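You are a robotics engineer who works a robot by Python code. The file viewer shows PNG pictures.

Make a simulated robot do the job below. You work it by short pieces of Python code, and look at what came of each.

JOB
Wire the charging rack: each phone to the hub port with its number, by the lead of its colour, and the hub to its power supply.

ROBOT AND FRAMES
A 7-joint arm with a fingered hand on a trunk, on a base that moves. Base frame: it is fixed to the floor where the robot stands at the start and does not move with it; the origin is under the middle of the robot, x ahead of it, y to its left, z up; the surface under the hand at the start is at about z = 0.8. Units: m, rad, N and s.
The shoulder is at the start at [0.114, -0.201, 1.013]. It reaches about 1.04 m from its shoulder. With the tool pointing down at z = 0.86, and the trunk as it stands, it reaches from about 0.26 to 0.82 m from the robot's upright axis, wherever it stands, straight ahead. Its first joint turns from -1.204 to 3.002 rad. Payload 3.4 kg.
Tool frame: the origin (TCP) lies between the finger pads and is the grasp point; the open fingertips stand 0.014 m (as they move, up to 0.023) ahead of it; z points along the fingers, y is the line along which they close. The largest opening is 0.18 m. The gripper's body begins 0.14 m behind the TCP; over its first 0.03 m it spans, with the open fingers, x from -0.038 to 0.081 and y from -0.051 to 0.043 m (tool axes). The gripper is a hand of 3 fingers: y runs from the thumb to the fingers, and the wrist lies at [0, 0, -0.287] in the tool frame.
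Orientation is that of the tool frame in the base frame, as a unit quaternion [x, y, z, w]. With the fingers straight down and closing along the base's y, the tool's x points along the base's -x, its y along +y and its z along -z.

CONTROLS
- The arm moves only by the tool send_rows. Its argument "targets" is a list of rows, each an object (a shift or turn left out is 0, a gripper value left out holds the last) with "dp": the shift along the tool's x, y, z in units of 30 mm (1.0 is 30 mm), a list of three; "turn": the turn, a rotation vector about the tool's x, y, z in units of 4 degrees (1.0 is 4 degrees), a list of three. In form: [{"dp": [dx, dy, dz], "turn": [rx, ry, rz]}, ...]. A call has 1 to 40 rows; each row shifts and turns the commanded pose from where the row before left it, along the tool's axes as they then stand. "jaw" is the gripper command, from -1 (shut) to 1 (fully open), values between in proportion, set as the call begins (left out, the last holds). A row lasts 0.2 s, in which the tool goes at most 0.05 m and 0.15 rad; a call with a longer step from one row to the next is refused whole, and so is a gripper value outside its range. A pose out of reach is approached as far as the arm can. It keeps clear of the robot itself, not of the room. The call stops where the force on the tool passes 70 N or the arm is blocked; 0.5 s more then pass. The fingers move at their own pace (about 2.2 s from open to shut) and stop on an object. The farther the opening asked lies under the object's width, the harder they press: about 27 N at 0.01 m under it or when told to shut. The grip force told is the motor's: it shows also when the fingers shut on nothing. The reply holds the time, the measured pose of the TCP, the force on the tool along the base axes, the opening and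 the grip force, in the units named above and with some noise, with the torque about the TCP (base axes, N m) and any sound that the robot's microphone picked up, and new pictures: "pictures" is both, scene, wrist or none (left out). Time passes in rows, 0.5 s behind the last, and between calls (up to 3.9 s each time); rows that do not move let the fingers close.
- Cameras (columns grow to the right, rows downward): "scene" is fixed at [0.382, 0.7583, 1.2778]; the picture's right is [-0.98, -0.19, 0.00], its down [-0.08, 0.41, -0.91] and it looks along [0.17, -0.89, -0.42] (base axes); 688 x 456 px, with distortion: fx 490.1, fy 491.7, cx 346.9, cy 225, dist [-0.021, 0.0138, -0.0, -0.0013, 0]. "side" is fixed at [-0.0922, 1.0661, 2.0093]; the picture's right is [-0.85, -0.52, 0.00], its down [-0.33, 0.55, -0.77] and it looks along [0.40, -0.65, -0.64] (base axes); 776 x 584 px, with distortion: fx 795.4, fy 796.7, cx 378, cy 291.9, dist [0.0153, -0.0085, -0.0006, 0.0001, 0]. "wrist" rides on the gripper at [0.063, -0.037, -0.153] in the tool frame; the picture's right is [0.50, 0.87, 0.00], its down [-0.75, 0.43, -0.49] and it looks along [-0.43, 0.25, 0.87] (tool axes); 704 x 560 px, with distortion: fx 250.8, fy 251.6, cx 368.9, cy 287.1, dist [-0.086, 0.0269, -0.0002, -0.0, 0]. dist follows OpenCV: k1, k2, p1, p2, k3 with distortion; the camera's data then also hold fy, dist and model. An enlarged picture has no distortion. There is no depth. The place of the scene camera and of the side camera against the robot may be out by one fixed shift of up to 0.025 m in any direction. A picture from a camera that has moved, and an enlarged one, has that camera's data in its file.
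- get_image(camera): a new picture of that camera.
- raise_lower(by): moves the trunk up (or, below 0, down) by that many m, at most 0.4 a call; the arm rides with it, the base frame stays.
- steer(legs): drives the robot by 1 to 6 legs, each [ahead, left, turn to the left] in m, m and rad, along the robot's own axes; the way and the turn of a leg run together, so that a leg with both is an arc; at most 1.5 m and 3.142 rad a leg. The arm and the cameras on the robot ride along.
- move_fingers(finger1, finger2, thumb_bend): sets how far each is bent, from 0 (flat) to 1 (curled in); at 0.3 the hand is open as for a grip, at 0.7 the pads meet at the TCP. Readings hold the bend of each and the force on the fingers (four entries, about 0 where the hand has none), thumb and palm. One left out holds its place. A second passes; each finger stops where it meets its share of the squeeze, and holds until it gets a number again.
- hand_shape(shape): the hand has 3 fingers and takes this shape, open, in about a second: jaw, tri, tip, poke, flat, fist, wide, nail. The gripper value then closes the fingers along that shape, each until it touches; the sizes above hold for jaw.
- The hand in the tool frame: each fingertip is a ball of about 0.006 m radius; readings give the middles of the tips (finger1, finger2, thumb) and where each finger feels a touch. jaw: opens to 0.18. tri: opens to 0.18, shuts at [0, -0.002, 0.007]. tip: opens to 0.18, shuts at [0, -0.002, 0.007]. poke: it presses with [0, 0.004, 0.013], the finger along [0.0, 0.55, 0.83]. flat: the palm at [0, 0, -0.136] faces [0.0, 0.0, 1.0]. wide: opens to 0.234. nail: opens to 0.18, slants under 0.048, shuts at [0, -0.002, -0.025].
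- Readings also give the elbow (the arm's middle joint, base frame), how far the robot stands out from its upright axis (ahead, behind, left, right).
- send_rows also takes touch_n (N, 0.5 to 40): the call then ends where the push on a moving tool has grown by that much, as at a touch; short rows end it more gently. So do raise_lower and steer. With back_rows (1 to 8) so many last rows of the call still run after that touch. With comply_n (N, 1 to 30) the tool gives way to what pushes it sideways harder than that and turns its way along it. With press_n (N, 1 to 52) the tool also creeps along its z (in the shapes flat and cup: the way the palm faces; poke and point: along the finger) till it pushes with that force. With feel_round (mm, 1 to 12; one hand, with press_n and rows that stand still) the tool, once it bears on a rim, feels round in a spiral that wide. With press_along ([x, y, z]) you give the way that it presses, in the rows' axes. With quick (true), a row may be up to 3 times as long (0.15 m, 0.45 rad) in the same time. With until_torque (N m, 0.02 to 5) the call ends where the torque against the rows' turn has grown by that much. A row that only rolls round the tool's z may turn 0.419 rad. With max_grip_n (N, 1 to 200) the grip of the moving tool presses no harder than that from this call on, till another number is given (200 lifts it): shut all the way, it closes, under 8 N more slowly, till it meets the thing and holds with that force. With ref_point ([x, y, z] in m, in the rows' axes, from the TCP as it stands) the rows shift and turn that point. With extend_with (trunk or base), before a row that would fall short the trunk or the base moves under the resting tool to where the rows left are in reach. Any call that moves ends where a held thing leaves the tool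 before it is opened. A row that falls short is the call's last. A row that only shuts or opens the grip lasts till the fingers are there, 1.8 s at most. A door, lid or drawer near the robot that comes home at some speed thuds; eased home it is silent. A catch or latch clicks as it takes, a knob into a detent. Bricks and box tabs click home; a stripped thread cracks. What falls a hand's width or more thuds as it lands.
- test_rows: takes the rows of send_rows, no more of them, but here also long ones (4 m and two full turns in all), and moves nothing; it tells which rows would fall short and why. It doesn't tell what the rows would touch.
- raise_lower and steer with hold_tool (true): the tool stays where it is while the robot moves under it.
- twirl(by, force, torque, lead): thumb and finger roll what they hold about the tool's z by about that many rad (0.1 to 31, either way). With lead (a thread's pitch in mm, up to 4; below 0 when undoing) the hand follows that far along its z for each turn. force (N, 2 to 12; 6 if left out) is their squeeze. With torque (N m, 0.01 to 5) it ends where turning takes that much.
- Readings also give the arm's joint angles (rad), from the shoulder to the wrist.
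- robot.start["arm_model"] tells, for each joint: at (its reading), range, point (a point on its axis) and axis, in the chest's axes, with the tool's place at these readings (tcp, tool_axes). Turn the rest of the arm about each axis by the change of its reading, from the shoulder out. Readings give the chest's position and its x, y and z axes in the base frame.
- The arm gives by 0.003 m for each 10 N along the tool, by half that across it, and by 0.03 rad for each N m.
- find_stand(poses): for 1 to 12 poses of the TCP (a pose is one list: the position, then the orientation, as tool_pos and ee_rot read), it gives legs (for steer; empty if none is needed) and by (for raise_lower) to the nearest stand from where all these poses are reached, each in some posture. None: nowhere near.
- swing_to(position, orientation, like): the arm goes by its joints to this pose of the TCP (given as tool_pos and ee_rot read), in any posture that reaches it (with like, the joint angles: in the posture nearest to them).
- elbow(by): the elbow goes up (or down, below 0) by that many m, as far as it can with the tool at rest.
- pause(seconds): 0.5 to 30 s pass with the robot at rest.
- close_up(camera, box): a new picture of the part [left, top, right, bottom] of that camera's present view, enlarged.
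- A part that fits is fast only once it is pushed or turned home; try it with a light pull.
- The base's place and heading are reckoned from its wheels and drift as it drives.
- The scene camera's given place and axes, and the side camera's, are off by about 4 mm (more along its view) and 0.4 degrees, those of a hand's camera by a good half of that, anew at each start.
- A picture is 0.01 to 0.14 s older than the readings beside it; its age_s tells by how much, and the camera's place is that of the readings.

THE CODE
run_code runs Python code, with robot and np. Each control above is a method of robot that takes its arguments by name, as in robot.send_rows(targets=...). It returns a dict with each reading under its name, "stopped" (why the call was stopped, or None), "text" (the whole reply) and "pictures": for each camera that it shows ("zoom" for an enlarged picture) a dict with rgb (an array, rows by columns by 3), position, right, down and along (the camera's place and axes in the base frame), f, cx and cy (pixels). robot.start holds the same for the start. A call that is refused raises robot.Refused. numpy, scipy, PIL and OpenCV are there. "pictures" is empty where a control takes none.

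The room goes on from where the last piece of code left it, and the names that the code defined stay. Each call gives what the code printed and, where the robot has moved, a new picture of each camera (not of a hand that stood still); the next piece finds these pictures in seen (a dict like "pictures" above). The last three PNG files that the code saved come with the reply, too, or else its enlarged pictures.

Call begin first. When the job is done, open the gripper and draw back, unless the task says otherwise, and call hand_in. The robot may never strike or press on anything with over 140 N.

Request:
begin()

```text
The code runs in /workdir/runs/start0.
t: 0.0
tool_pos: [0.4051, -0.1845, 1.1518]
ee_rot: [0.0, 1.0, 0.0, 0.0]
force: [0.5, -0.4, 1.0]
moment: [0.01, 0.03, -0.03]
grip_width: 0.1798
grasp_force: 0.0
shape: jaw
bend: [0.3, 0.3, 0.3]
finger forces: [0.1, 0.0, 0.0, 0.1, 0.1, 0.0]
fingertips: [[0.0829, 0.0478, 0.0069], [-0.0827, 0.0482, 0.0068], [-0.0002, -0.0961, 0.0064]]
joint angles: [0.361, 2.566, 0.532, 1.707, -0.478, 1.763, 2.1]
elbow: [0.13, -0.3951, 1.3444]
trunk travel left (down, up): [-0.125, 0.417]
robot x, y, heading: [0.0004, -0.0013, -0.002]
stands out: [0.497, 0.256, 0.239, 0.487]
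chest position: [0.0975, -0.0044, 1.0183]
chest axes: [[0.9472, 0.0013, -0.3205], [0.0, 1.0, 0.004], [0.3205, -0.0038, 0.9472]]
at 0 s; pictures: scene, wrist, side
```

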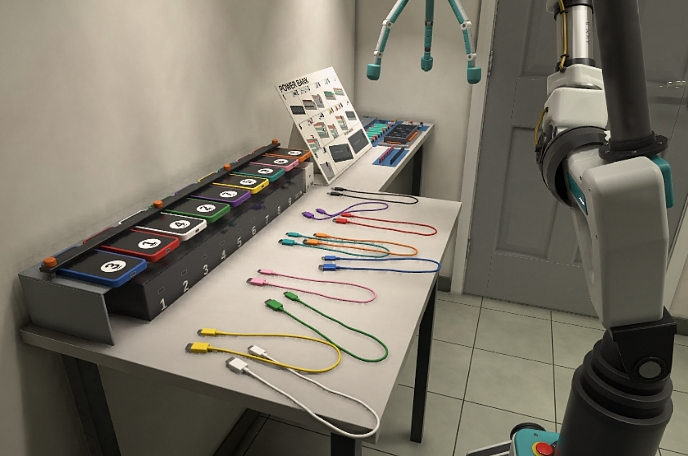

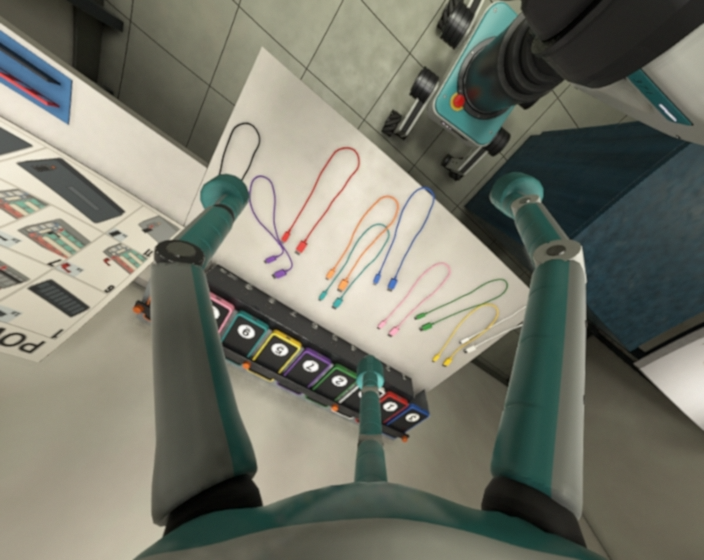

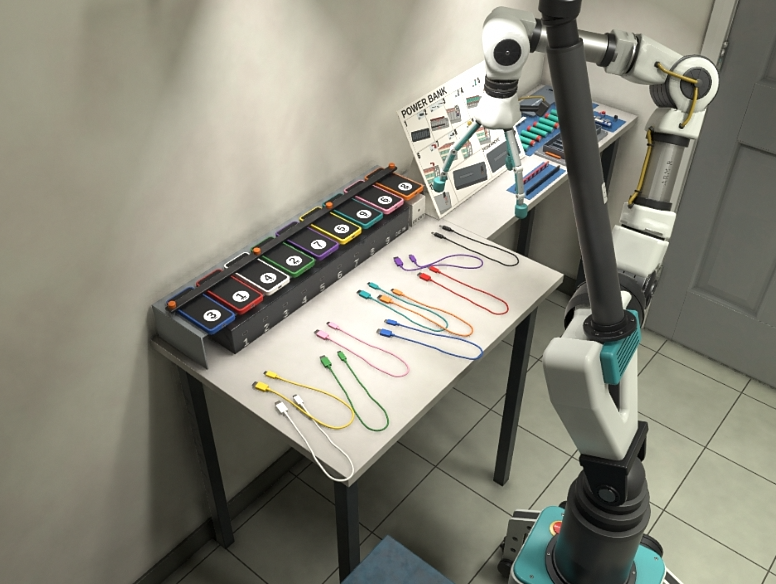

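```python
import numpy as np, cv2, json, time
from PIL import Image
print(robot.start.keys())
print(robot.start['arm_model'])
for k,v in robot.start['pictures'].items():
    print(k,{a:(b if a!='rgb' else b.shape) for a,b in v.items()})
r=robot.close_up(camera='scene',box=[20,130,340,342])
print({a:(b if a!='rgb' else b.shape) for a,b in r['pictures']['zoom'].items()})
r=robot.close_up(camera='side',box=[140,150,440,375])
r=robot.close_up(camera='side',box=[240,210,560,450])
```

```text
dict_keys(['stopped', 'text', 't', 'tool_pos', 'ee_rot', 'force', 'moment', 'grip_width', 'grasp_force', 'shape', 'bend', 'finger forces', 'fingertips', 'joint angles', 'elbow', 'trunk travel left (down, up)', 'robot x, y, heading', 'stands out', 'chest position', 'chest axes', 'pictures', 'arm_model'])
{'at': [0.36076, 2.56616, 0.5318, 1.70658, -0.47892, 1.76278, 2.09946], 'range': [[-1.15192, 2.96706], [-0.40143, 2.56563], [-2.56563, 2.56563], [0.03491, 2.51327], [-2.86234, 2.86234], [-2.00713, 2.00713], [-3.00197, 3.00197]], 'point': [[0.0162, -0.122, 0.0002], [0.0161, -0.1969, 0.0005], [-0.0185, -0.2593, 0.0912], [-0.0765, -0.3913, 0.321], [0.0014, -0.3503, 0.3998], [0.149, -0.1732, 0.4978], [0.1667, -0.1735, 0.4458]], 'axis': [[-0.0013, -1.0, 0.0038], [-0.9344, -0.0002, -0.3563], [-0.2996, -0.5409, 0.7859], [-0.64, 0.7249, 0.2549], [0.7416, 0.496, 0.4517], [-0.4754, 0.8636, -0.1677], [0.323, -0.006, -0.9464]], 'slides': [False, False, False, False, False, False, False], 'tcp': [0.2417, -0.1749, 0.226], 'tool_axes': [[-0.9464, 0.0003, -0.323], [0.0022, 1.0, -0.0056], [0.323, -0.006, -0.9464]]}
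scene {'position': array([0.382 , 0.7583, 1.2778]), 'right': array([-0.9816, -0.1911,  0.    ]), 'down': array([-0.0797,  0.4091, -0.909 ]), 'along': array([ 0.1737, -0.8922, -0.4168]), 'f': 490.1, 'cx': 346.9, 'cy': 225.0, 'fy': 491.7, 'dist': array([-0.021 ,  0.0138, -0.    , -0.0013,  0.    ]), 'model': 'radial', 'age_s': 0.108, 'rgb': (456, 688, 3)}
wrist {'position': array([ 0.3404, -0.2201,  1.3044]), 'right': array([-0.5   ,  0.8661,  0.0013]), 'down': array([0.7541, 0.4346, 0.4924]), 'along': array([ 0.4258,  0.2471, -0.8704]), 'f': 250.8, 'cx': 368.9, 'cy': 287.1, 'fy': 251.6, 'dist': array([-0.086 ,  0.0269, -0.0002, -0.    ,  0.    ]), 'model': 'radial', 'age_s': 0.11, 'rgb': (560, 704, 3)}
side {'position': array([-0.0922,  1.0661,  2.0093]), 'right': array([-0.8542, -0.5199,  0.    ]), 'down': array([-0.3345,  0.5496, -0.7655]), 'along': array([ 0.398 , -0.6539, -0.6434]), 'f': 795.4, 'cx': 378.0, 'cy': 291.9, 'fy': 796.7, 'dist': array([ 0.0153, -0.0085, -0.0006,  0.0001,  0.    ]), 'model': 'radial', 'age_s': 0.109, 'rgb': (584, 776, 3)}
{'position': array([0.382 , 0.7583, 1.2778]), 'right': array([-0.9816, -0.1911,  0.    ]), 'down': array([-0.0797,  0.4091, -0.909 ]), 'along': array([ 0.1737, -0.8922, -0.4168]), 'f': 1043.5, 'cx': 700.7, 'cy': 202.5, 'age_s': 0.108, 'rgb': (452, 688, 3)}
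at 0 s; pictures: 002_zoom.png, 003_zoom.png, 004_zoom.png
```

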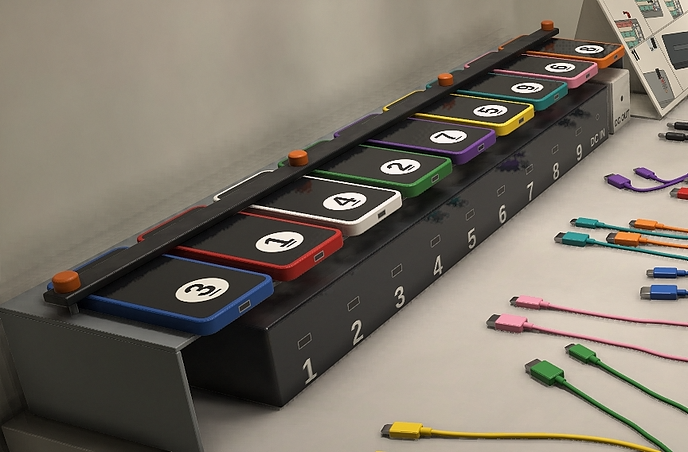

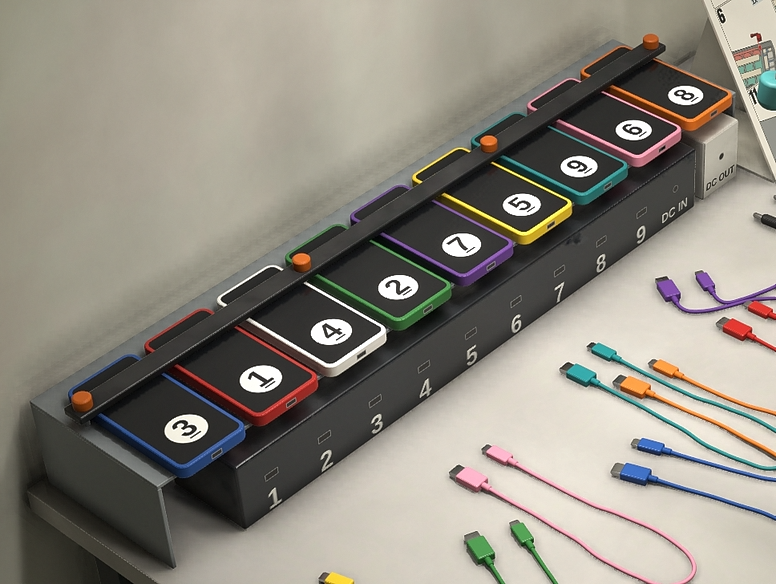

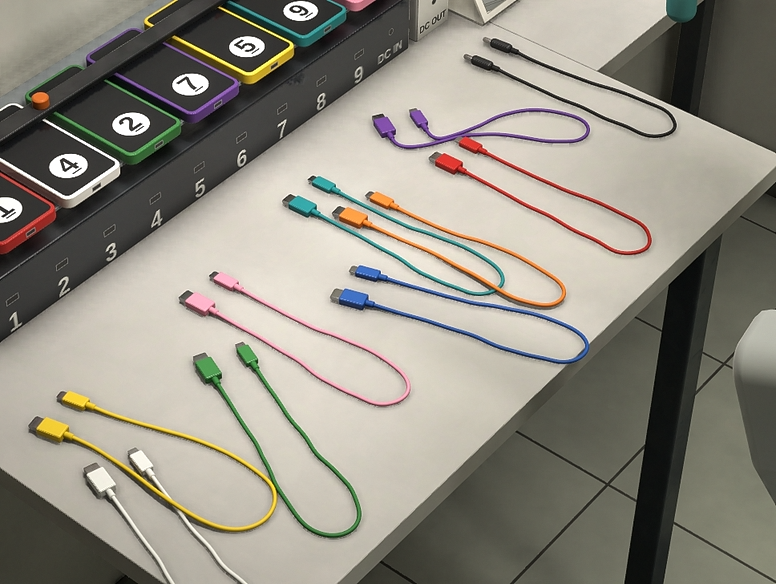

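```python
r=robot.close_up(camera='scene',box=[170,310,285,386])
r=robot.close_up(camera='scene',box=[110,240,225,316])
r=robot.close_up(camera='scene',box=[255,150,370,226])
```

```text
at 0 s; pictures: 005_zoom.png, 006_zoom.png, 007_zoom.png
```

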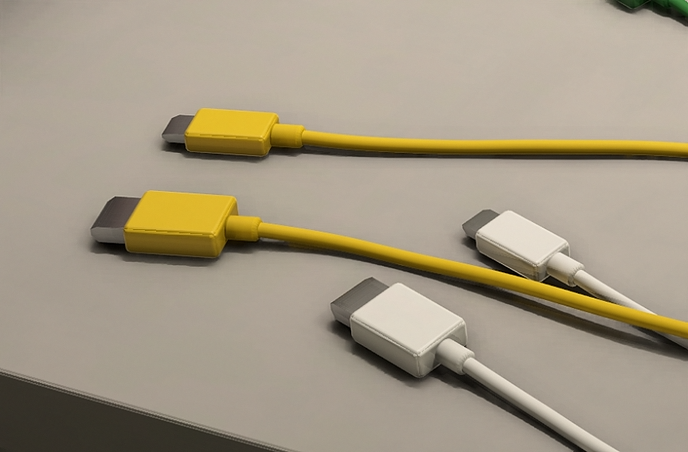

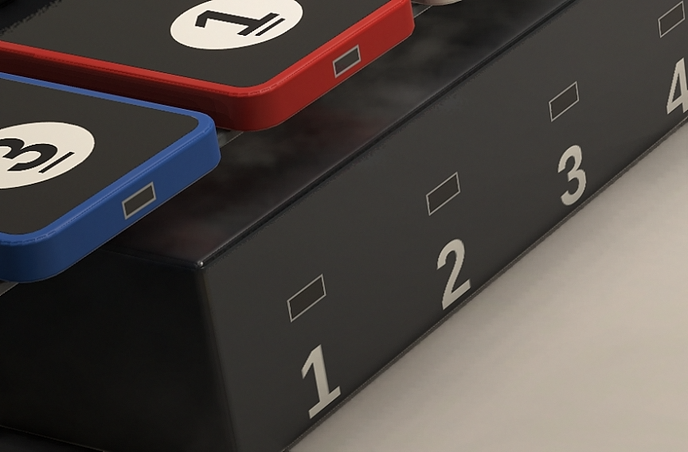

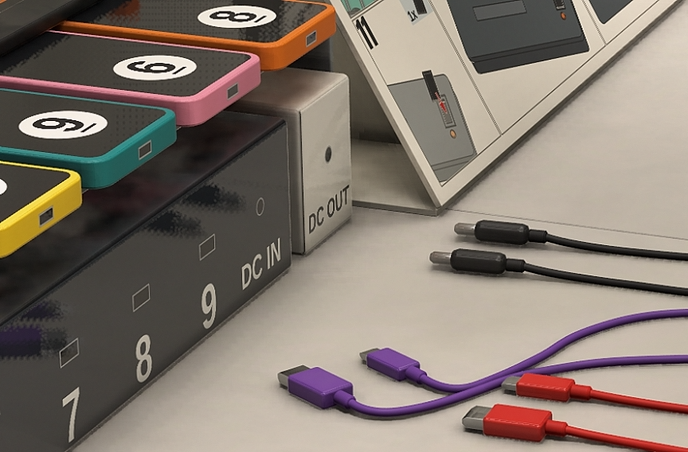

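```python
lib = r'''
import numpy as np, cv2, json, time, pickle
from PIL import Image
from scipy.spatial.transform import Rotation as Rot
from scipy.optimize import least_squares
np.set_printoptions(precision=4,suppress=True,linewidth=160)
def camR(c): return np.array([c['right'],c['down'],c['along']],float)
def Kd(c):
    K=np.array([[c['f'],0,c['cx']],[0,c.get('fy',c['f']),c['cy']],[0,0,1.]])
    d=np.array(c.get('dist',np.zeros(5)),float)
    return K,d
def proj(c,P):
    P=np.atleast_2d(np.array(P,float))
    X=(P-c['position'])@camR(c).T
    K,d=Kd(c)
    uv,_=cv2.projectPoints(X.reshape(-1,1,3),np.zeros(3),np.zeros(3),K,d)
    return uv.reshape(-1,2)
def ray(c,uv):
    K,d=Kd(c)
    n=cv2.undistortPointsIter(np.array(uv,float).reshape(-1,1,2),K,d,None,None,(3,50,1e-9)).reshape(-1,2)
    v=np.c_[n,np.ones(len(n))]@camR(c)
    return v/np.linalg.norm(v,axis=1,keepdims=True)
def onplane(c,uv,n,d):
    v=ray(c,uv); n=np.array(n,float)
    t=(d-np.dot(c['position'],n))/(v@n)
    return c['position']+v*t[:,None]
def onz(c,uv,z): return onplane(c,uv,[0,0,1],z)
def tri(obs):
    A=np.zeros((3,3));b=np.zeros(3)
    for c,uv in obs:
        v=ray(c,uv)[0];M=np.eye(3)-np.outer(v,v)
        A+=M;b+=M@c['position']
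    P=np.linalg.solve(A,b)
    return P,[np.round(proj(c,P)[0]-np.array(uv),1) for c,uv in obs]
def save(name,img): Image.fromarray(np.ascontiguousarray(img).astype(np.uint8)).save(name)
'''
open('/workdir/lib0.py','w').write(lib)
exec(lib)
S=robot.start['pictures']
sc,sd,wr=S['scene'],S['side'],S['wrist']
pts={'tabl corner near right':((461,202),(563,274),(263,47)),
 'ph3':((113,266),(212,315),(412,417)),
 'ph1':((149,243),(240,296),(389,406)),
 'ph2':((205,208),(294,260),(339,380)),
 'ph7':((228,193),(319,244),(311,366)),
 'ph5':((248,181),(341,229),(281,350)),
 'ph9':((265,170),(364,214),(246,332)),
 'blueA':((329,267),(385,333),(393,284)),
 'redA':((341,220),(424,277),(302,247)),
 'pinkA':((258,281),(322,335),(394,331)),
 'greenA':((273,304),(326,361),(425,326)),
}
for k,(a,b,c) in pts.items():
    print(k,*tri([(sc,a),(sd,b)]),'|',*tri([(sc,a),(sd,b),(wr,c)]))
```

```text
tabl corner near right [ 0.3127 -0.462   0.797 ] [array([1.2, 1.2]), array([-1. , -1.6])] | [ 0.3062 -0.4329  0.8129] [array([ 4.7, -0.2]), array([-1.9,  0.6]), array([-3.3,  4.9])]
ph3 [0.8411 0.199  0.9182] [array([3.1, 0.4]), array([-2.1, -0.5])] | [0.8387 0.197  0.9106] [array([6.4, 4.3]), array([-0. ,  2.1]), array([-1.7,  5.3])]
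ph1 [0.8295 0.1216 0.9189] [array([2.5, 0.6]), array([-1.8, -0.7])] | [0.8288 0.117  0.9096] [array([5.3, 4.4]), array([0.3, 1.6]), array([-1.8,  5.4])]
ph2 [ 0.813  -0.0476  0.9113] [array([2.7, 1. ]), array([-2.1, -1.1])] | [ 0.8043 -0.0412  0.9097] [array([5.5, 3.3]), array([-0.6,  2.2]), array([-2.8,  5.9])]
ph7 [ 0.7981 -0.1244  0.9139] [array([2.8, 1.2]), array([-2.3, -1.3])] | [ 0.7903 -0.1185  0.9121] [array([5.2, 3.2]), array([-0.9,  1.6]), array([-3. ,  5.6])]
ph5 [ 0.7847 -0.1986  0.9153] [array([2., 1.]), array([-1.7, -1.1])] | [ 0.7783 -0.1947  0.9123] [array([4.3, 3.1]), array([-0.3,  1.6]), array([-3.2,  5.7])]
ph9 [ 0.7748 -0.2831  0.9131] [array([2.4, 1.2]), array([-2.1, -1.4])] | [ 0.7677 -0.2768  0.9116] [array([4.4, 2.8]), array([-1. ,  1.2]), array([-3.5,  5.3])]
blueA [ 0.5703 -0.0467  0.8066] [array([1.8, 1.6]), array([-1.3, -1.6])] | [ 0.5606 -0.0363  0.8125] [array([5.6, 2. ]), array([0.1, 0.7]), array([-2.7,  4.8])]
redA [ 0.5902 -0.2609  0.8101] [array([1.8, 1.4]), array([-1.5, -1.6])] | [ 0.5807 -0.2497  0.8146] [array([4.8, 1.9]), array([-0.2,  0.7]), array([-3. ,  5.2])]
pinkA [0.6826 0.0372 0.8125] [array([2.3, 1.4]), array([-1.6, -1.5])] | [0.6749 0.041  0.8121] [array([5.6, 3.1]), array([0.3, 0.9]), array([-2.2,  4.7])]
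greenA [0.6359 0.0913 0.8037] [array([2.6, 2. ]), array([-1.8, -1.9])] | [0.6244 0.1014 0.8098] [array([7., 3.]), array([-0.1,  0.9]), array([-2.5,  4.8])]
at 0 s; pictures: none, as the robot has not moved
```

```python
Z=[{"dp":[0,0,0],"turn":[0,0,0]}]
for shape in ['jaw','tip','nail']:
    r=robot.hand_shape(shape=shape)
    print(shape)
    for j in [-0.4,-0.6,-0.7,-0.8,-0.9,-1.0]:
        r=robot.send_rows(targets=Z*3,jaw=j)
        print(j,r['grip_width'],r['grasp_force'],r['bend'],r['fingertips'],r['t'])
        if j==-0.8:
            p=robot.close_up(camera='scene',box=[350,0,510,106])['pictures']['zoom']['rgb']
            q=robot.get_image(camera='wrist')['pictures']['wrist']['rgb']
            save(f'{shape}.png',np.hstack([cv2.resize(p,(848,560)),q]))
print(r['text'])
```

```text
jaw
-0.4 0.0542 0.1 [0.58, 0.58, 0.58] [[0.03, 0.016, 0.0071], [-0.0283, 0.0163, 0.0069], [0.0004, -0.0341, 0.0071]] 4.2
-0.6 0.0356 0.0 [0.62, 0.62, 0.62] [[0.0206, 0.0116, 0.0068], [-0.0208, 0.0118, 0.0068], [-0.0001, -0.0237, 0.007]] 5.5
-0.7 0.0274 0.2 [0.64, 0.64, 0.64] [[0.0167, 0.0101, 0.0067], [-0.0166, 0.0111, 0.0071], [-0.0002, -0.0194, 0.007]] 6.6
-0.8 0.0164 0.2 [0.66, 0.66, 0.66] [[0.0127, 0.0069, 0.0072], [-0.0129, 0.0073, 0.0073], [0.0002, -0.0152, 0.007]] 7.8
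-0.9 0.0074 0.0 [0.68, 0.68, 0.68] [[0.0088, 0.0047, 0.0072], [-0.009, 0.0053, 0.0064], [-0.0003, -0.011, 0.0079]] 9.1
-1.0 0.0 26.9 [0.7, 0.7, 0.72] [[0.0032, 0.0044, 0.0075], [-0.0026, 0.0036, 0.007], [0.0006, -0.0029, 0.006]] 10.2
tip
-0.4 0.054 0.0 [0.58, 0.58, 0.58] [[0.0292, 0.0166, 0.0065], [-0.0288, 0.0169, 0.0069], [0.0002, -0.0323, 0.0077]] 13.8
-0.6 0.0369 0.1 [0.62, 0.62, 0.62] [[0.0212, 0.012, 0.0071], [-0.0218, 0.0117, 0.0069], [-0.0006, -0.0229, 0.007]] 15.2
-0.7 0.0254 0.0 [0.64, 0.64, 0.64] [[0.0163, 0.0093, 0.0072], [-0.0168, 0.0086, 0.0084], [-0.0004, -0.0196, 0.0072]] 16.2
-0.8 0.0178 0.1 [0.66, 0.66, 0.66] [[0.0123, 0.0067, 0.0065], [-0.0132, 0.0062, 0.0072], [-0.0004, -0.0151, 0.0064]] 17.2
-0.9 0.0092 0.2 [0.68, 0.68, 0.68] [[0.0092, 0.0053, 0.007], [-0.0092, 0.0058, 0.0065], [-0.0006, -0.0101, 0.0067]] 18.5
-1.0 0.0001 26.8 [0.71, 0.71, 0.72] [[0.0026, 0.0027, 0.0065], [-0.0026, 0.003, 0.0059], [-0.0001, -0.0017, 0.0044]] 19.8
nail
-0.4 0.054 0.0 [0.61, 0.61, 0.48] [[0.0295, 0.0166, -0.0169], [-0.0286, 0.0156, -0.0169], [0.0004, -0.0331, -0.0169]] 23.2
-0.6 0.0359 0.0 [0.67, 0.67, 0.48] [[0.0212, 0.0117, -0.0247], [-0.0204, 0.0116, -0.0234], [0.0, -0.0238, -0.0255]] 24.6
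-0.7 0.0269 0.0 [0.7, 0.7, 0.48] [[0.0177, 0.0101, -0.0243], [-0.0166, 0.0095, -0.0247], [0.0008, -0.02, -0.0251]] 25.9
-0.8 0.018 0.0 [0.72, 0.71, 0.48] [[0.0131, 0.0078, -0.0248], [-0.0134, 0.0086, -0.0252], [-0.0003, -0.0151, -0.025]] 27.1
-0.9 0.0082 0.1 [0.73, 0.73, 0.48] [[0.0092, 0.0046, -0.0255], [-0.0089, 0.0053, -0.025], [-0.0003, -0.011, -0.0245]] 28.2
-1.0 0.0 26.9 [0.75, 0.75, 0.51] [[0.0045, 0.0031, -0.0263], [-0.0041, 0.0026, -0.0254], [0.0002, -0.004, -0.0258]] 29.4
t: 29.4
tool_pos: [0.4024, -0.184, 1.1523]
ee_rot: [0.0, 1.0, 0.001, -0.001]
force: [-0.4, -0.4, 0.2]
mean force: [-0.03, 0.12, -0.04]
moment: [-0.02, 0.04, -0.01]
grip_width: 0.0
grasp_force: 26.9
shape: nail
bend: [0.75, 0.75, 0.51]
finger forces: [0.0, 0.1, 0.0, 0.0, 0.0, 0.0]
fingertips: [[0.0045, 0.0031, -0.0263], [-0.0041, 0.0026, -0.0254], [0.0002, -0.004, -0.0258]]
joint angles: [0.363, 2.567, 0.532, 1.707, -0.475, 1.765, 2.101]
elbow: [0.128, -0.3976, 1.3478]
joints allow a turn about the tool's z of: [0.873, -5.411]
trunk travel left (down, up): [-0.125, 0.417]
robot x, y, heading: [0.0004, -0.0013, -0.002]
stands out: [0.487, 0.256, 0.239, 0.487]
chest position: [0.0975, -0.0044, 1.0183]
chest axes: [[0.9472, 0.0013, -0.3205], [0.0, 1.0, 0.004], [0.3205, -0.0038, 0.9472]]
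at 29 s; pictures: scene, wrist, side, jaw.png, tip.png, nail.png
```

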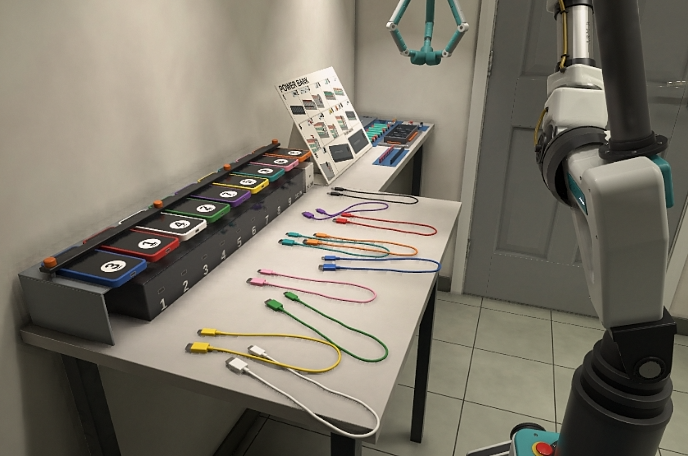

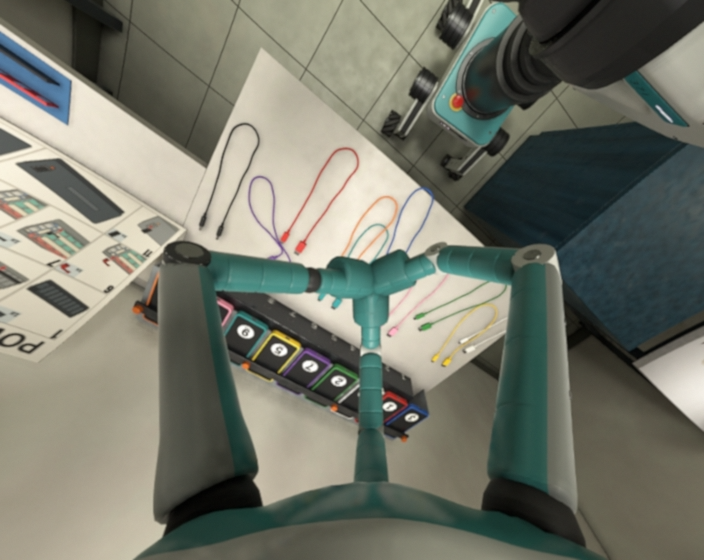

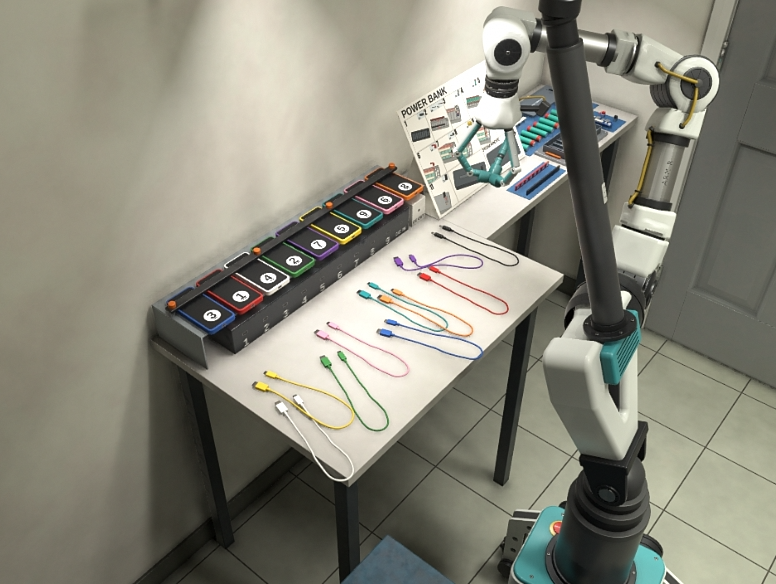

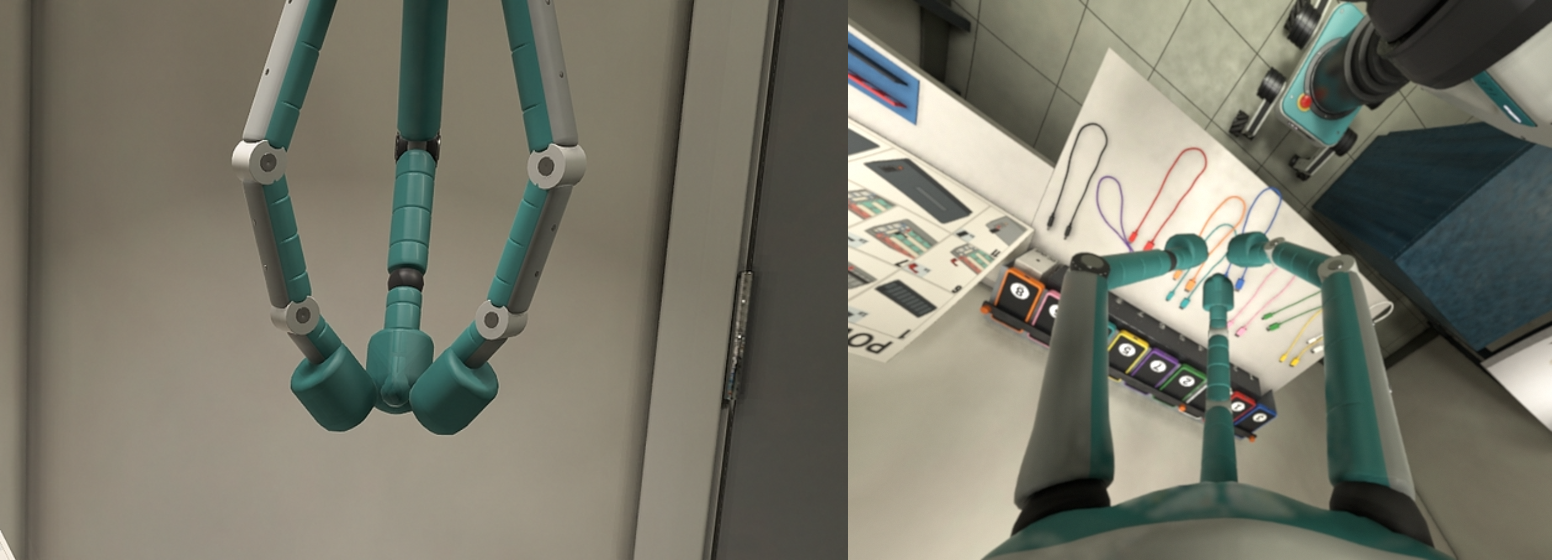

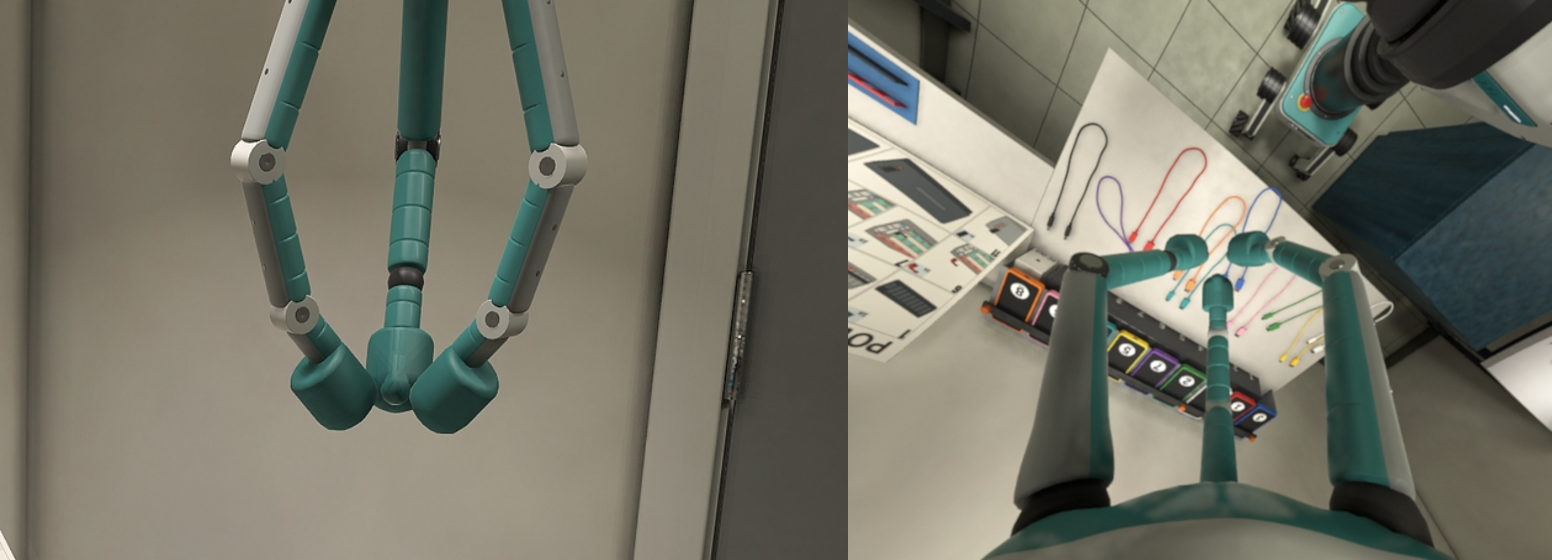

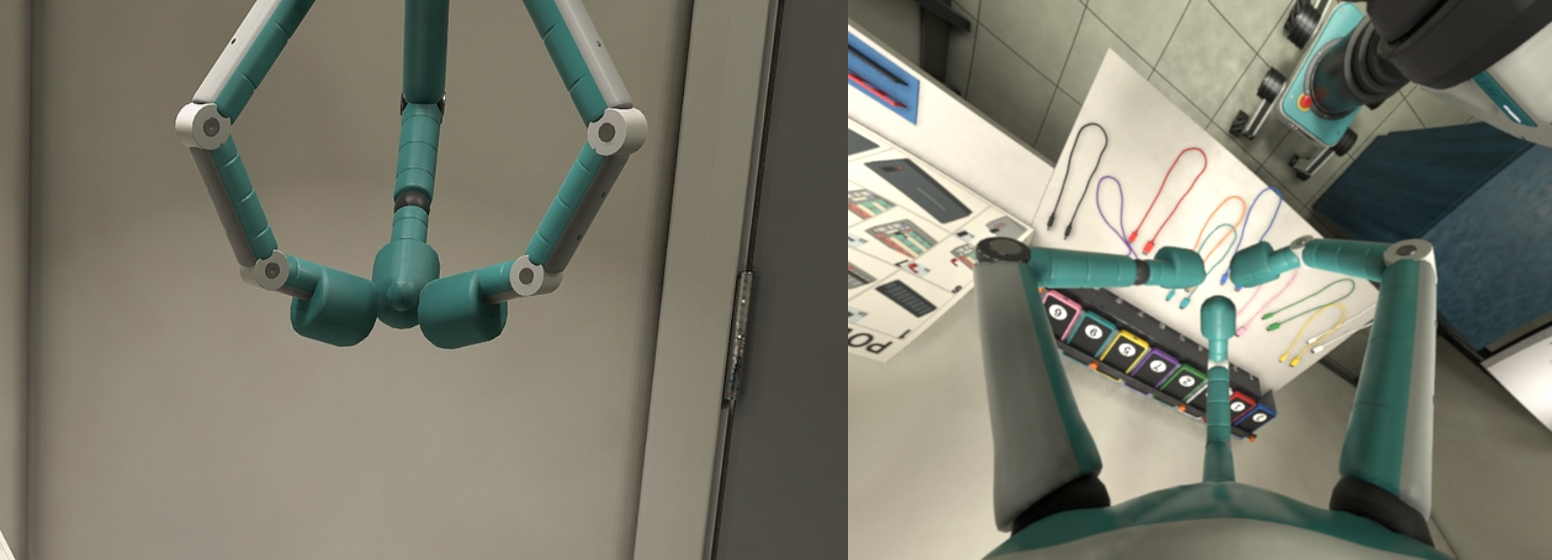

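```python
lib1 = r'''
Z=[{"dp":[0,0,0],"turn":[0,0,0]}]
LAST={}
def upd(r):
    LAST.clear(); LAST.update(r); return r
def pose(r=None):
    r=r or LAST
    return np.array(r['tool_pos'],float),Rot.from_quat(r['ee_rot']).as_matrix()
RD=np.diag([-1.,1,-1])
def Rz(d): return Rot.from_euler('z',d,degrees=True).as_matrix()
def Ry(d): return Rot.from_euler('y',d,degrees=True).as_matrix()
def Rx(d): return Rot.from_euler('x',d,degrees=True).as_matrix()
def rows_between(p0,R0,p1,R1,step=0.02,astep=0.08,nmin=1):
    rv=Rot.from_matrix(R0.T@R1).as_rotvec()
    n=int(max(nmin,np.ceil(np.linalg.norm(p1-p0)/step),np.ceil(np.linalg.norm(rv)/astep)))
    rows=[];R=R0.copy();dR=Rot.from_rotvec(rv/n).as_matrix()
    for i in range(n):
        rows.append({'dp':(R.T@(p1-p0)/n/0.03).tolist(),'turn':(np.degrees(rv/n)/4).tolist()})
        R=R@dR
    return rows
def brief(r=None):
    r=r or LAST
    return f"t={r['t']} p={r['tool_pos']} F={r.get('mean force',r['force'])} w={r['grip_width']} gf={r['grasp_force']} stop={r['stopped']}"
def send(rows,**k):
    r=None
    for i in range(0,len(rows),40):
        r=upd(robot.send_rows(targets=rows[i:i+40],**k))
        if r['stopped']: break
    return r
def goto(p,R=None,step=0.02,astep=0.08,**k):
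    p0,R0=pose()
    R=R0 if R is None else R
    r=send(rows_between(p0,R0,np.array(p,float),R,step,astep),**k)
    if r['stopped']: print('STOPPED:',r['stopped'])
    return r
def perr(p,R):
    p0,R0=pose()
    return (p0-p)*1000,np.degrees(Rot.from_matrix(R0@R.T).as_rotvec())
def test(p,R):
    p0,R0=pose()
    return robot.test_rows(targets=rows_between(p0,R0,np.array(p,float),R,0.1,0.3))['text']
'''
open('/workdir/lib1.py','w').write(lib1)
exec(lib1)
upd(robot.hand_shape(shape='jaw'))
for i in range(6):
    r=upd(robot.pause(seconds=0.5)); print(r['tool_pos'],r['ee_rot'],r['joint angles'],r['mean force'],r['moment'])
for i in range(4):
    r=send(Z); print(r['tool_pos'],r['ee_rot'],r['joint angles'])
print(r.keys())
for i in range(3):
    r=robot.get_image(camera='wrist'); c=r['pictures']['wrist']; print(r.keys(),c['position'],c['along'])
YAW=-8.5
R0=Rz(YAW)@RD
for p in ([0.55,-0.25,1.03],[0.6,0.2,1.03],[0.72,0.2,0.86],[0.62,-0.42,0.86],[0.55,0.3,0.81]):
    print(p,test(p,R0))
```

```text
[0.4025, -0.184, 1.1523] [0.0, 1.0, 0.001, -0.001] [0.363, 2.567, 0.532, 1.707, -0.475, 1.765, 2.101] [0.05, -0.21, 0.16] [0.01, -0.02, 0.01]
[0.4024, -0.184, 1.1523] [0.0, 1.0, 0.001, -0.001] [0.363, 2.567, 0.532, 1.707, -0.475, 1.765, 2.101] [-0.13, -0.05, -0.21] [0.0, 0.0, -0.01]
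[0.4024, -0.184, 1.1523] [0.0, 1.0, 0.001, -0.001] [0.363, 2.567, 0.532, 1.707, -0.475, 1.765, 2.101] [0.05, -0.33, -0.21] [-0.02, -0.03, -0.01]
[0.4024, -0.184, 1.1523] [0.0, 1.0, 0.001, -0.001] [0.363, 2.567, 0.532, 1.707, -0.475, 1.765, 2.101] [0.22, 0.37, -0.12] [0.02, 0.03, 0.03]
[0.4024, -0.184, 1.1523] [0.0, 1.0, 0.001, -0.001] [0.363, 2.567, 0.532, 1.707, -0.475, 1.765, 2.101] [-0.35, -0.06, -0.2] [-0.04, 0.01, 0.0]
[0.4024, -0.184, 1.1523] [0.0, 1.0, 0.001, -0.001] [0.363, 2.567, 0.532, 1.707, -0.475, 1.765, 2.101] [0.18, 0.12, 0.03] [0.0, -0.02, -0.01]
[0.4024, -0.184, 1.1523] [0.0, 1.0, 0.001, -0.001] [0.363, 2.567, 0.532, 1.707, -0.475, 1.765, 2.101]
[0.4024, -0.184, 1.1523] [0.0, 1.0, 0.001, -0.001] [0.363, 2.567, 0.532, 1.707, -0.475, 1.765, 2.101]
[0.4024, -0.184, 1.1523] [0.0, 1.0, 0.001, -0.001] [0.363, 2.567, 0.532, 1.707, -0.475, 1.765, 2.101]
[0.4024, -0.184, 1.1523] [0.0, 1.0, 0.001, -0.001] [0.363, 2.567, 0.532, 1.707, -0.475, 1.765, 2.101]
dict_keys(['stopped', 'text', 't', 'tool_pos', 'ee_rot', 'force', 'mean force', 'moment', 'grip_width', 'grasp_force', 'shape', 'bend', 'finger forces', 'fingertips', 'joint angles', 'elbow', "joints allow a turn about the tool's z of", 'trunk travel left (down, up)', 'robot x, y, heading', 'stands out', 'chest position', 'chest axes', 'pictures'])
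dict_keys(['stopped', 'text', 'taken', 'pictures']) [ 0.3418 -0.2186  1.3055] [ 0.426   0.2493 -0.8697]
dict_keys(['stopped', 'text', 'taken', 'pictures']) [ 0.3418 -0.2186  1.3055] [ 0.426   0.2493 -0.8697]
dict_keys(['stopped', 'text', 'taken', 'pictures']) [ 0.3418 -0.2186  1.3055] [ 0.426   0.2493 -0.8697]
[0.55, -0.25, 1.03] every row is in reach
fingertips at the last pose, as now bent (base frame): [[0.476, -0.189, 1.023], [0.64, -0.214, 1.023], [0.537, -0.344, 1.024]]
[0.6, 0.2, 1.03] would fall short: row 2, 3, 4, 5 (row 2: joint 2 at its end (1 is at the shoulder); short by 0.057 m and 0.017 rad; another posture of the arm reaches the last pose; with extend_with the robot looks for a place from which the rows are in reach)
fingertips at the last pose, as now bent (base frame): [[0.526, 0.261, 1.022], [0.69, 0.236, 1.023], [0.587, 0.106, 1.024]]
[0.72, 0.2, 0.86] would fall short: row 2, 3, 4, 5, 6 (row 2: joint 2 at its end (1 is at the shoulder); short by 0.024 m and 0.0 rad; another posture of the arm reaches the last pose; with extend_with the robot looks for a place from which the rows are in reach)
fingertips at the last pose, as now bent (base frame): [[0.646, 0.26, 0.853], [0.811, 0.236, 0.853], [0.707, 0.106, 0.854]]
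[0.62, -0.42, 0.86] every row is in reach
fingertips at the last pose, as now bent (base frame): [[0.546, -0.36, 0.853], [0.71, -0.384, 0.853], [0.607, -0.514, 0.854]]
[0.55, 0.3, 0.81] would fall short: row 2, 3, 4, 5, 6, 7 (row 2: joint 2 at its end (1 is at the shoulder); short by 0.009 m and 0.0 rad; another posture of the arm reaches the last pose; with extend_with the robot looks for a place from which the rows are in reach)
fingertips at the last pose, as now bent (base frame): [[0.476, 0.36, 0.802], [0.641, 0.336, 0.802], [0.537, 0.206, 0.803]]
at 35 s; pictures: scene, wrist, side
```

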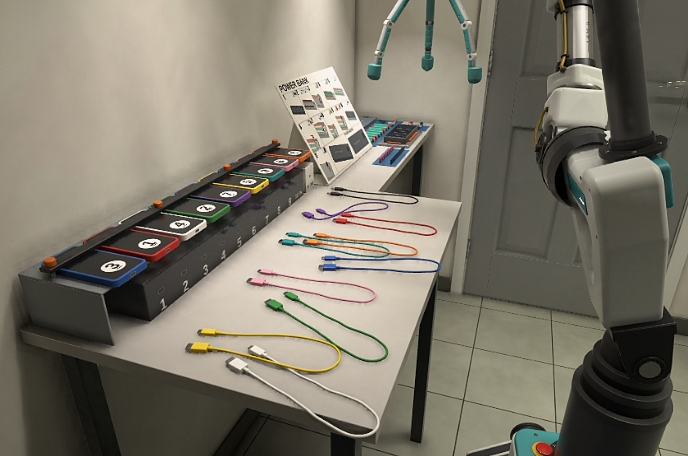

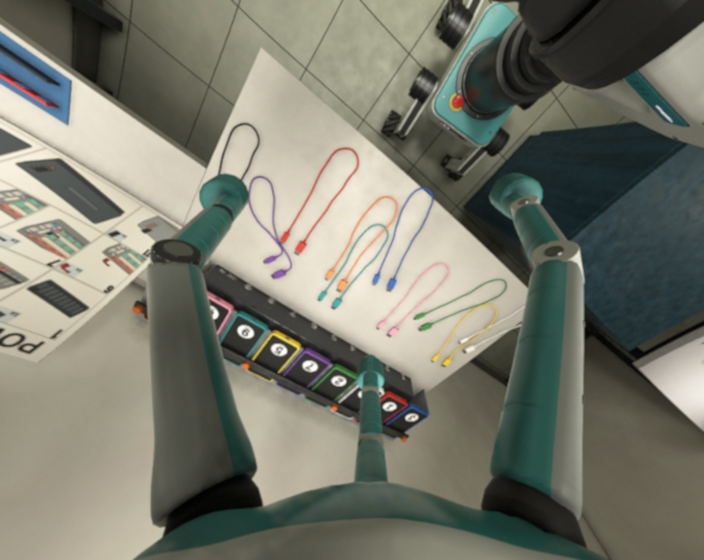

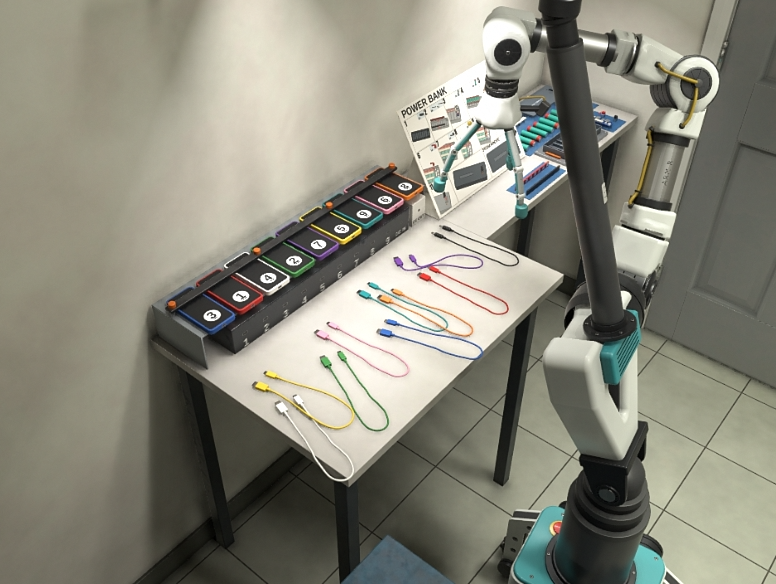

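```python
r=goto([0.56,-0.25,1.02],R0); print(brief(), perr([0.56,-0.25,1.02],R0)); print(r['joint angles'],r['elbow'],r['chest position'])
r=upd(robot.pause(seconds=1)); print(brief(), perr([0.56,-0.25,1.02],R0))
```

```text
t=37.3 p=[0.5599, -0.2489, 1.0195] F=[-0.4, -0.2, 0.3] w=0.1791 gf=0.1 stop=None (array([-0.1,  1.1, -0.5]), array([0.1313, 0.2201, 0.0103]))
[-0.08, 2.419, 0.628, 1.585, -0.812, 1.599, 2.189] [0.255, -0.4439, 1.2795] [0.1008, -0.0048, 1.0186]
t=38.3 p=[0.5596, -0.2487, 1.0193] F=[0.31, 0.02, 0.18] w=0.1791 gf=0.1 stop=None (array([-0.4,  1.3, -0.7]), array([0.1228, 0.1058, 0.0103]))
at 38 s; pictures: scene, wrist, side
```

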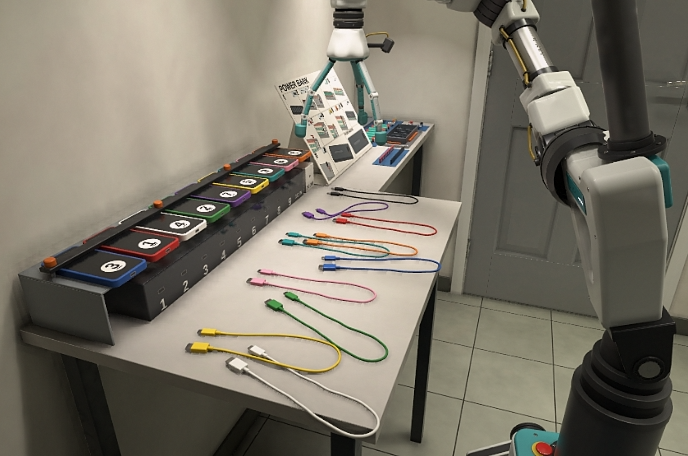

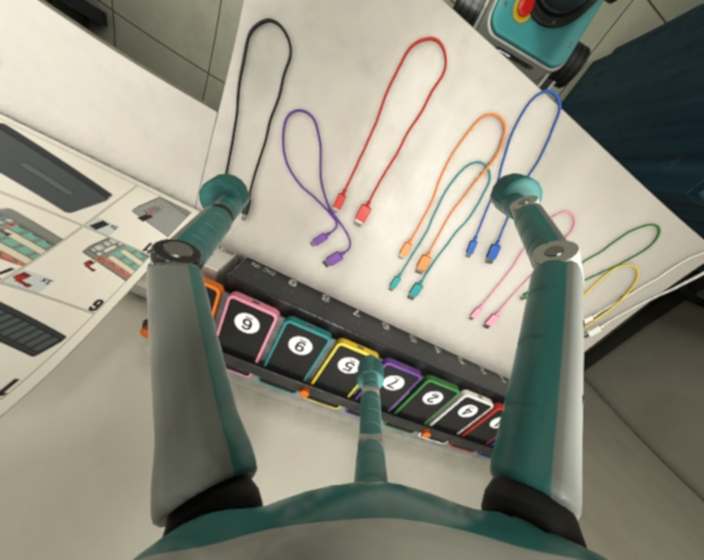

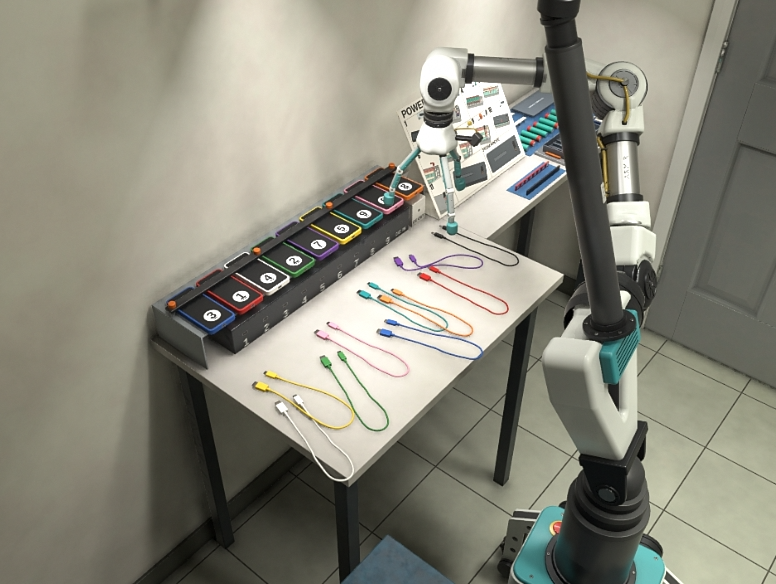

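```python
lib2 = r'''
SIZE={'wrist':(704,560),'scene':(688,456),'side':(776,584)}
def cam(name='wrist'):
    return robot.get_image(camera=name)['pictures'][name]
def zoom(name,P,mag=6,c=None):
    c=c or cam(name)
    W,H=SIZE[name]
    u,v=proj(c,P)[0]
    w,h=W/mag,H/mag
    l=float(np.clip(u-w/2,0,W-w)); t=float(np.clip(v-h/2,0,H-h))
    return robot.close_up(camera=name,box=[l,t,l+w,t+h])['pictures']['zoom']
def ortho(c,O,ex,ey,w,h,res):
    # picture of the plane through O; ex to the right, ey upward; w,h in m; res in m per px
    nx,ny=int(round(w/res)),int(round(h/res))
    a=(np.arange(nx)-(nx-1)/2)*res; b=-(np.arange(ny)-(ny-1)/2)*res
    A,B=np.meshgrid(a,b)
    P=np.array(O)+A[...,None]*np.array(ex)+B[...,None]*np.array(ey)
    X=(P.reshape(-1,3)-c['position'])@camR(c).T
    K,d=Kd(c)
    x=X[:,0]/X[:,2];y=X[:,1]/X[:,2];r2=x*x+y*y
    k=1+d[0]*r2+d[1]*r2*r2
    xd=x*k+2*d[2]*x*y+d[3]*(r2+2*x*x); yd=y*k+d[2]*(r2+2*y*y)+2*d[3]*x*y
    u=(K[0,0]*xd+K[0,2]).reshape(ny,nx).astype(np.float32); v=(K[1,1]*yd+K[1,2]).reshape(ny,nx).astype(np.float32)
    return cv2.remap(c['rgb'],u,v,cv2.INTER_CUBIC)
def gam(img,g=0.6): return (255*(img/255.)**g).astype(np.uint8)
def tile(imgs,n):
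    h=max(i.shape[0] for i in imgs);w=max(i.shape[1] for i in imgs)
    out=np.zeros((h*((len(imgs)+n-1)//n),w*n,3),np.uint8)
    for k,i in enumerate(imgs):
        out[(k//n)*h:(k//n)*h+i.shape[0],(k%n)*w:(k%n)*w+i.shape[1]]=i
    return out
def RT(tilt,yaw=None): return Rz(YAW if yaw is None else yaw)@Ry(-tilt)@RD
'''
open('/workdir/lib2.py','w').write(lib2)
exec(lib2)
r=goto([0.57,-0.2,0.95],RT(25)); print(brief(),r['joint angles']); upd(robot.pause(seconds=0.6))
c=cam()
z1=zoom('wrist',[0.70,-0.24,0.87],3,c)
print({k:v for k,v in z1.items() if k!='rgb'})
```

```text
t=40.1 p=[0.571, -0.2, 0.9509] F=[0.0, 0.2, -1.0] w=0.1791 gf=0.0 stop=None [0.031, 2.391, 0.623, 2.047, -1.189, 1.133, 2.625]
{'position': array([ 0.4464, -0.2188,  1.0617]), 'right': array([-0.3193,  0.9233, -0.2135]), 'down': array([0.53  , 0.3607, 0.7675]), 'along': array([ 0.7855,  0.1318, -0.6045]), 'f': 723.0, 'cx': 498.9, 'cy': 331.3, 'age_s': 0.113}
at 41 s; pictures: scene, wrist, side, 062_zoom.png
```

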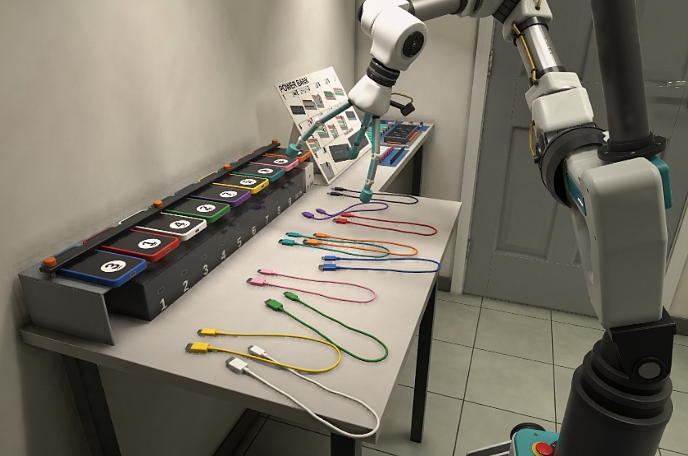

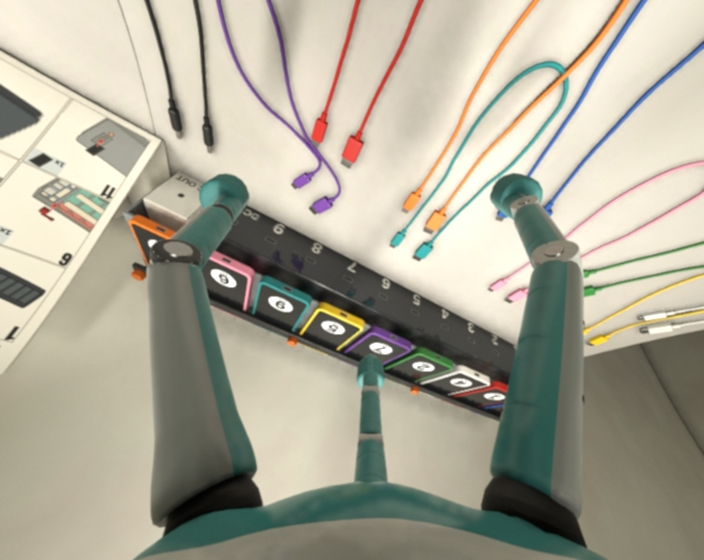

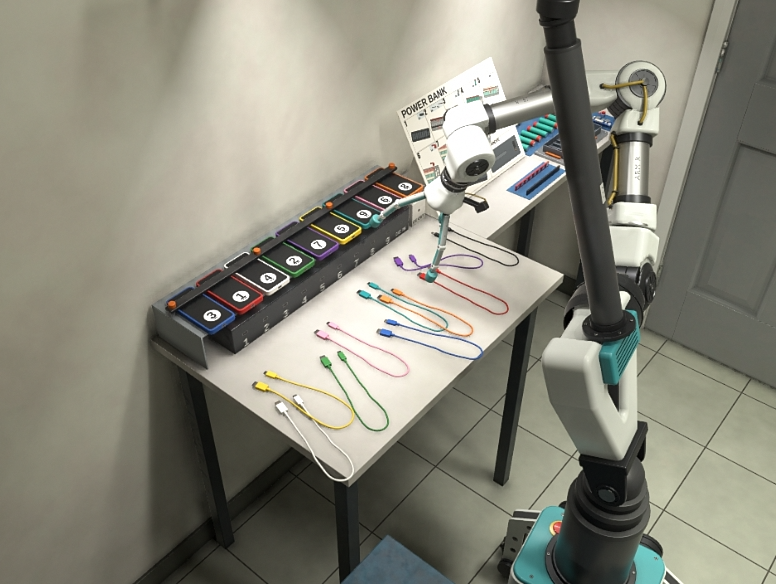

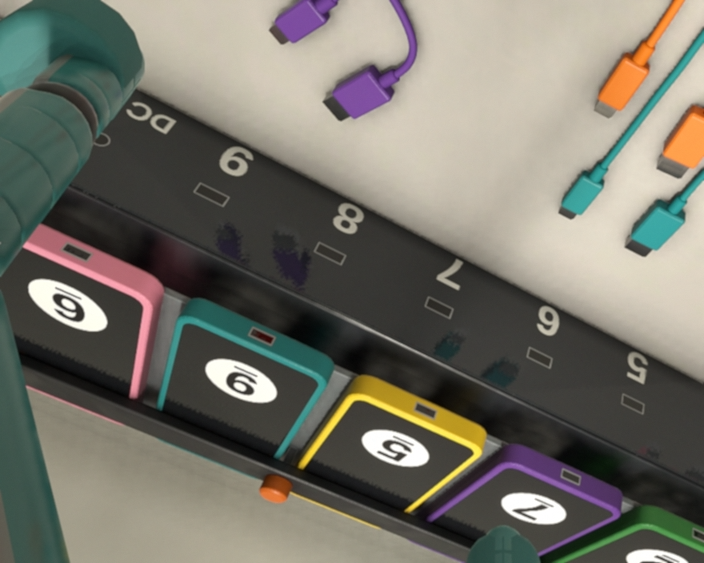

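```python
print(onz(z1,[(140,91),(700,381)],0.8))
zA=z1
r=goto([0.585,-0.06,0.95],RT(25)); print(brief(),r['joint angles']); upd(robot.pause(seconds=0.6))
zB=zoom('wrist',[0.73,-0.13,0.87],3)
r=goto([0.60,0.08,0.95],RT(25)); print(brief(),r['joint angles']); upd(robot.pause(seconds=0.6))
zC=zoom('wrist',[0.75,0.06,0.87],2.5)
```

```text
[[ 0.713  -0.3738  0.8   ]
 [ 0.7603 -0.0418  0.8   ]]
t=43.1 p=[0.5845, -0.059, 0.9465] F=[0.5, 0.0, -0.6] w=0.1791 gf=0.0 stop=None [-0.569, 2.566, 1.372, 1.895, -1.419, 1.511, 2.995]
t=44.5 p=[0.5875, -0.0552, 0.9476] F=[1.0, -0.7, -0.5] w=0.1791 gf=0.1 stop=None [-0.717, 2.567, 1.567, 1.881, -1.504, 1.658, 3.016]
at 45 s; pictures: scene, wrist, side, 067_zoom.png, 071_zoom.png
```

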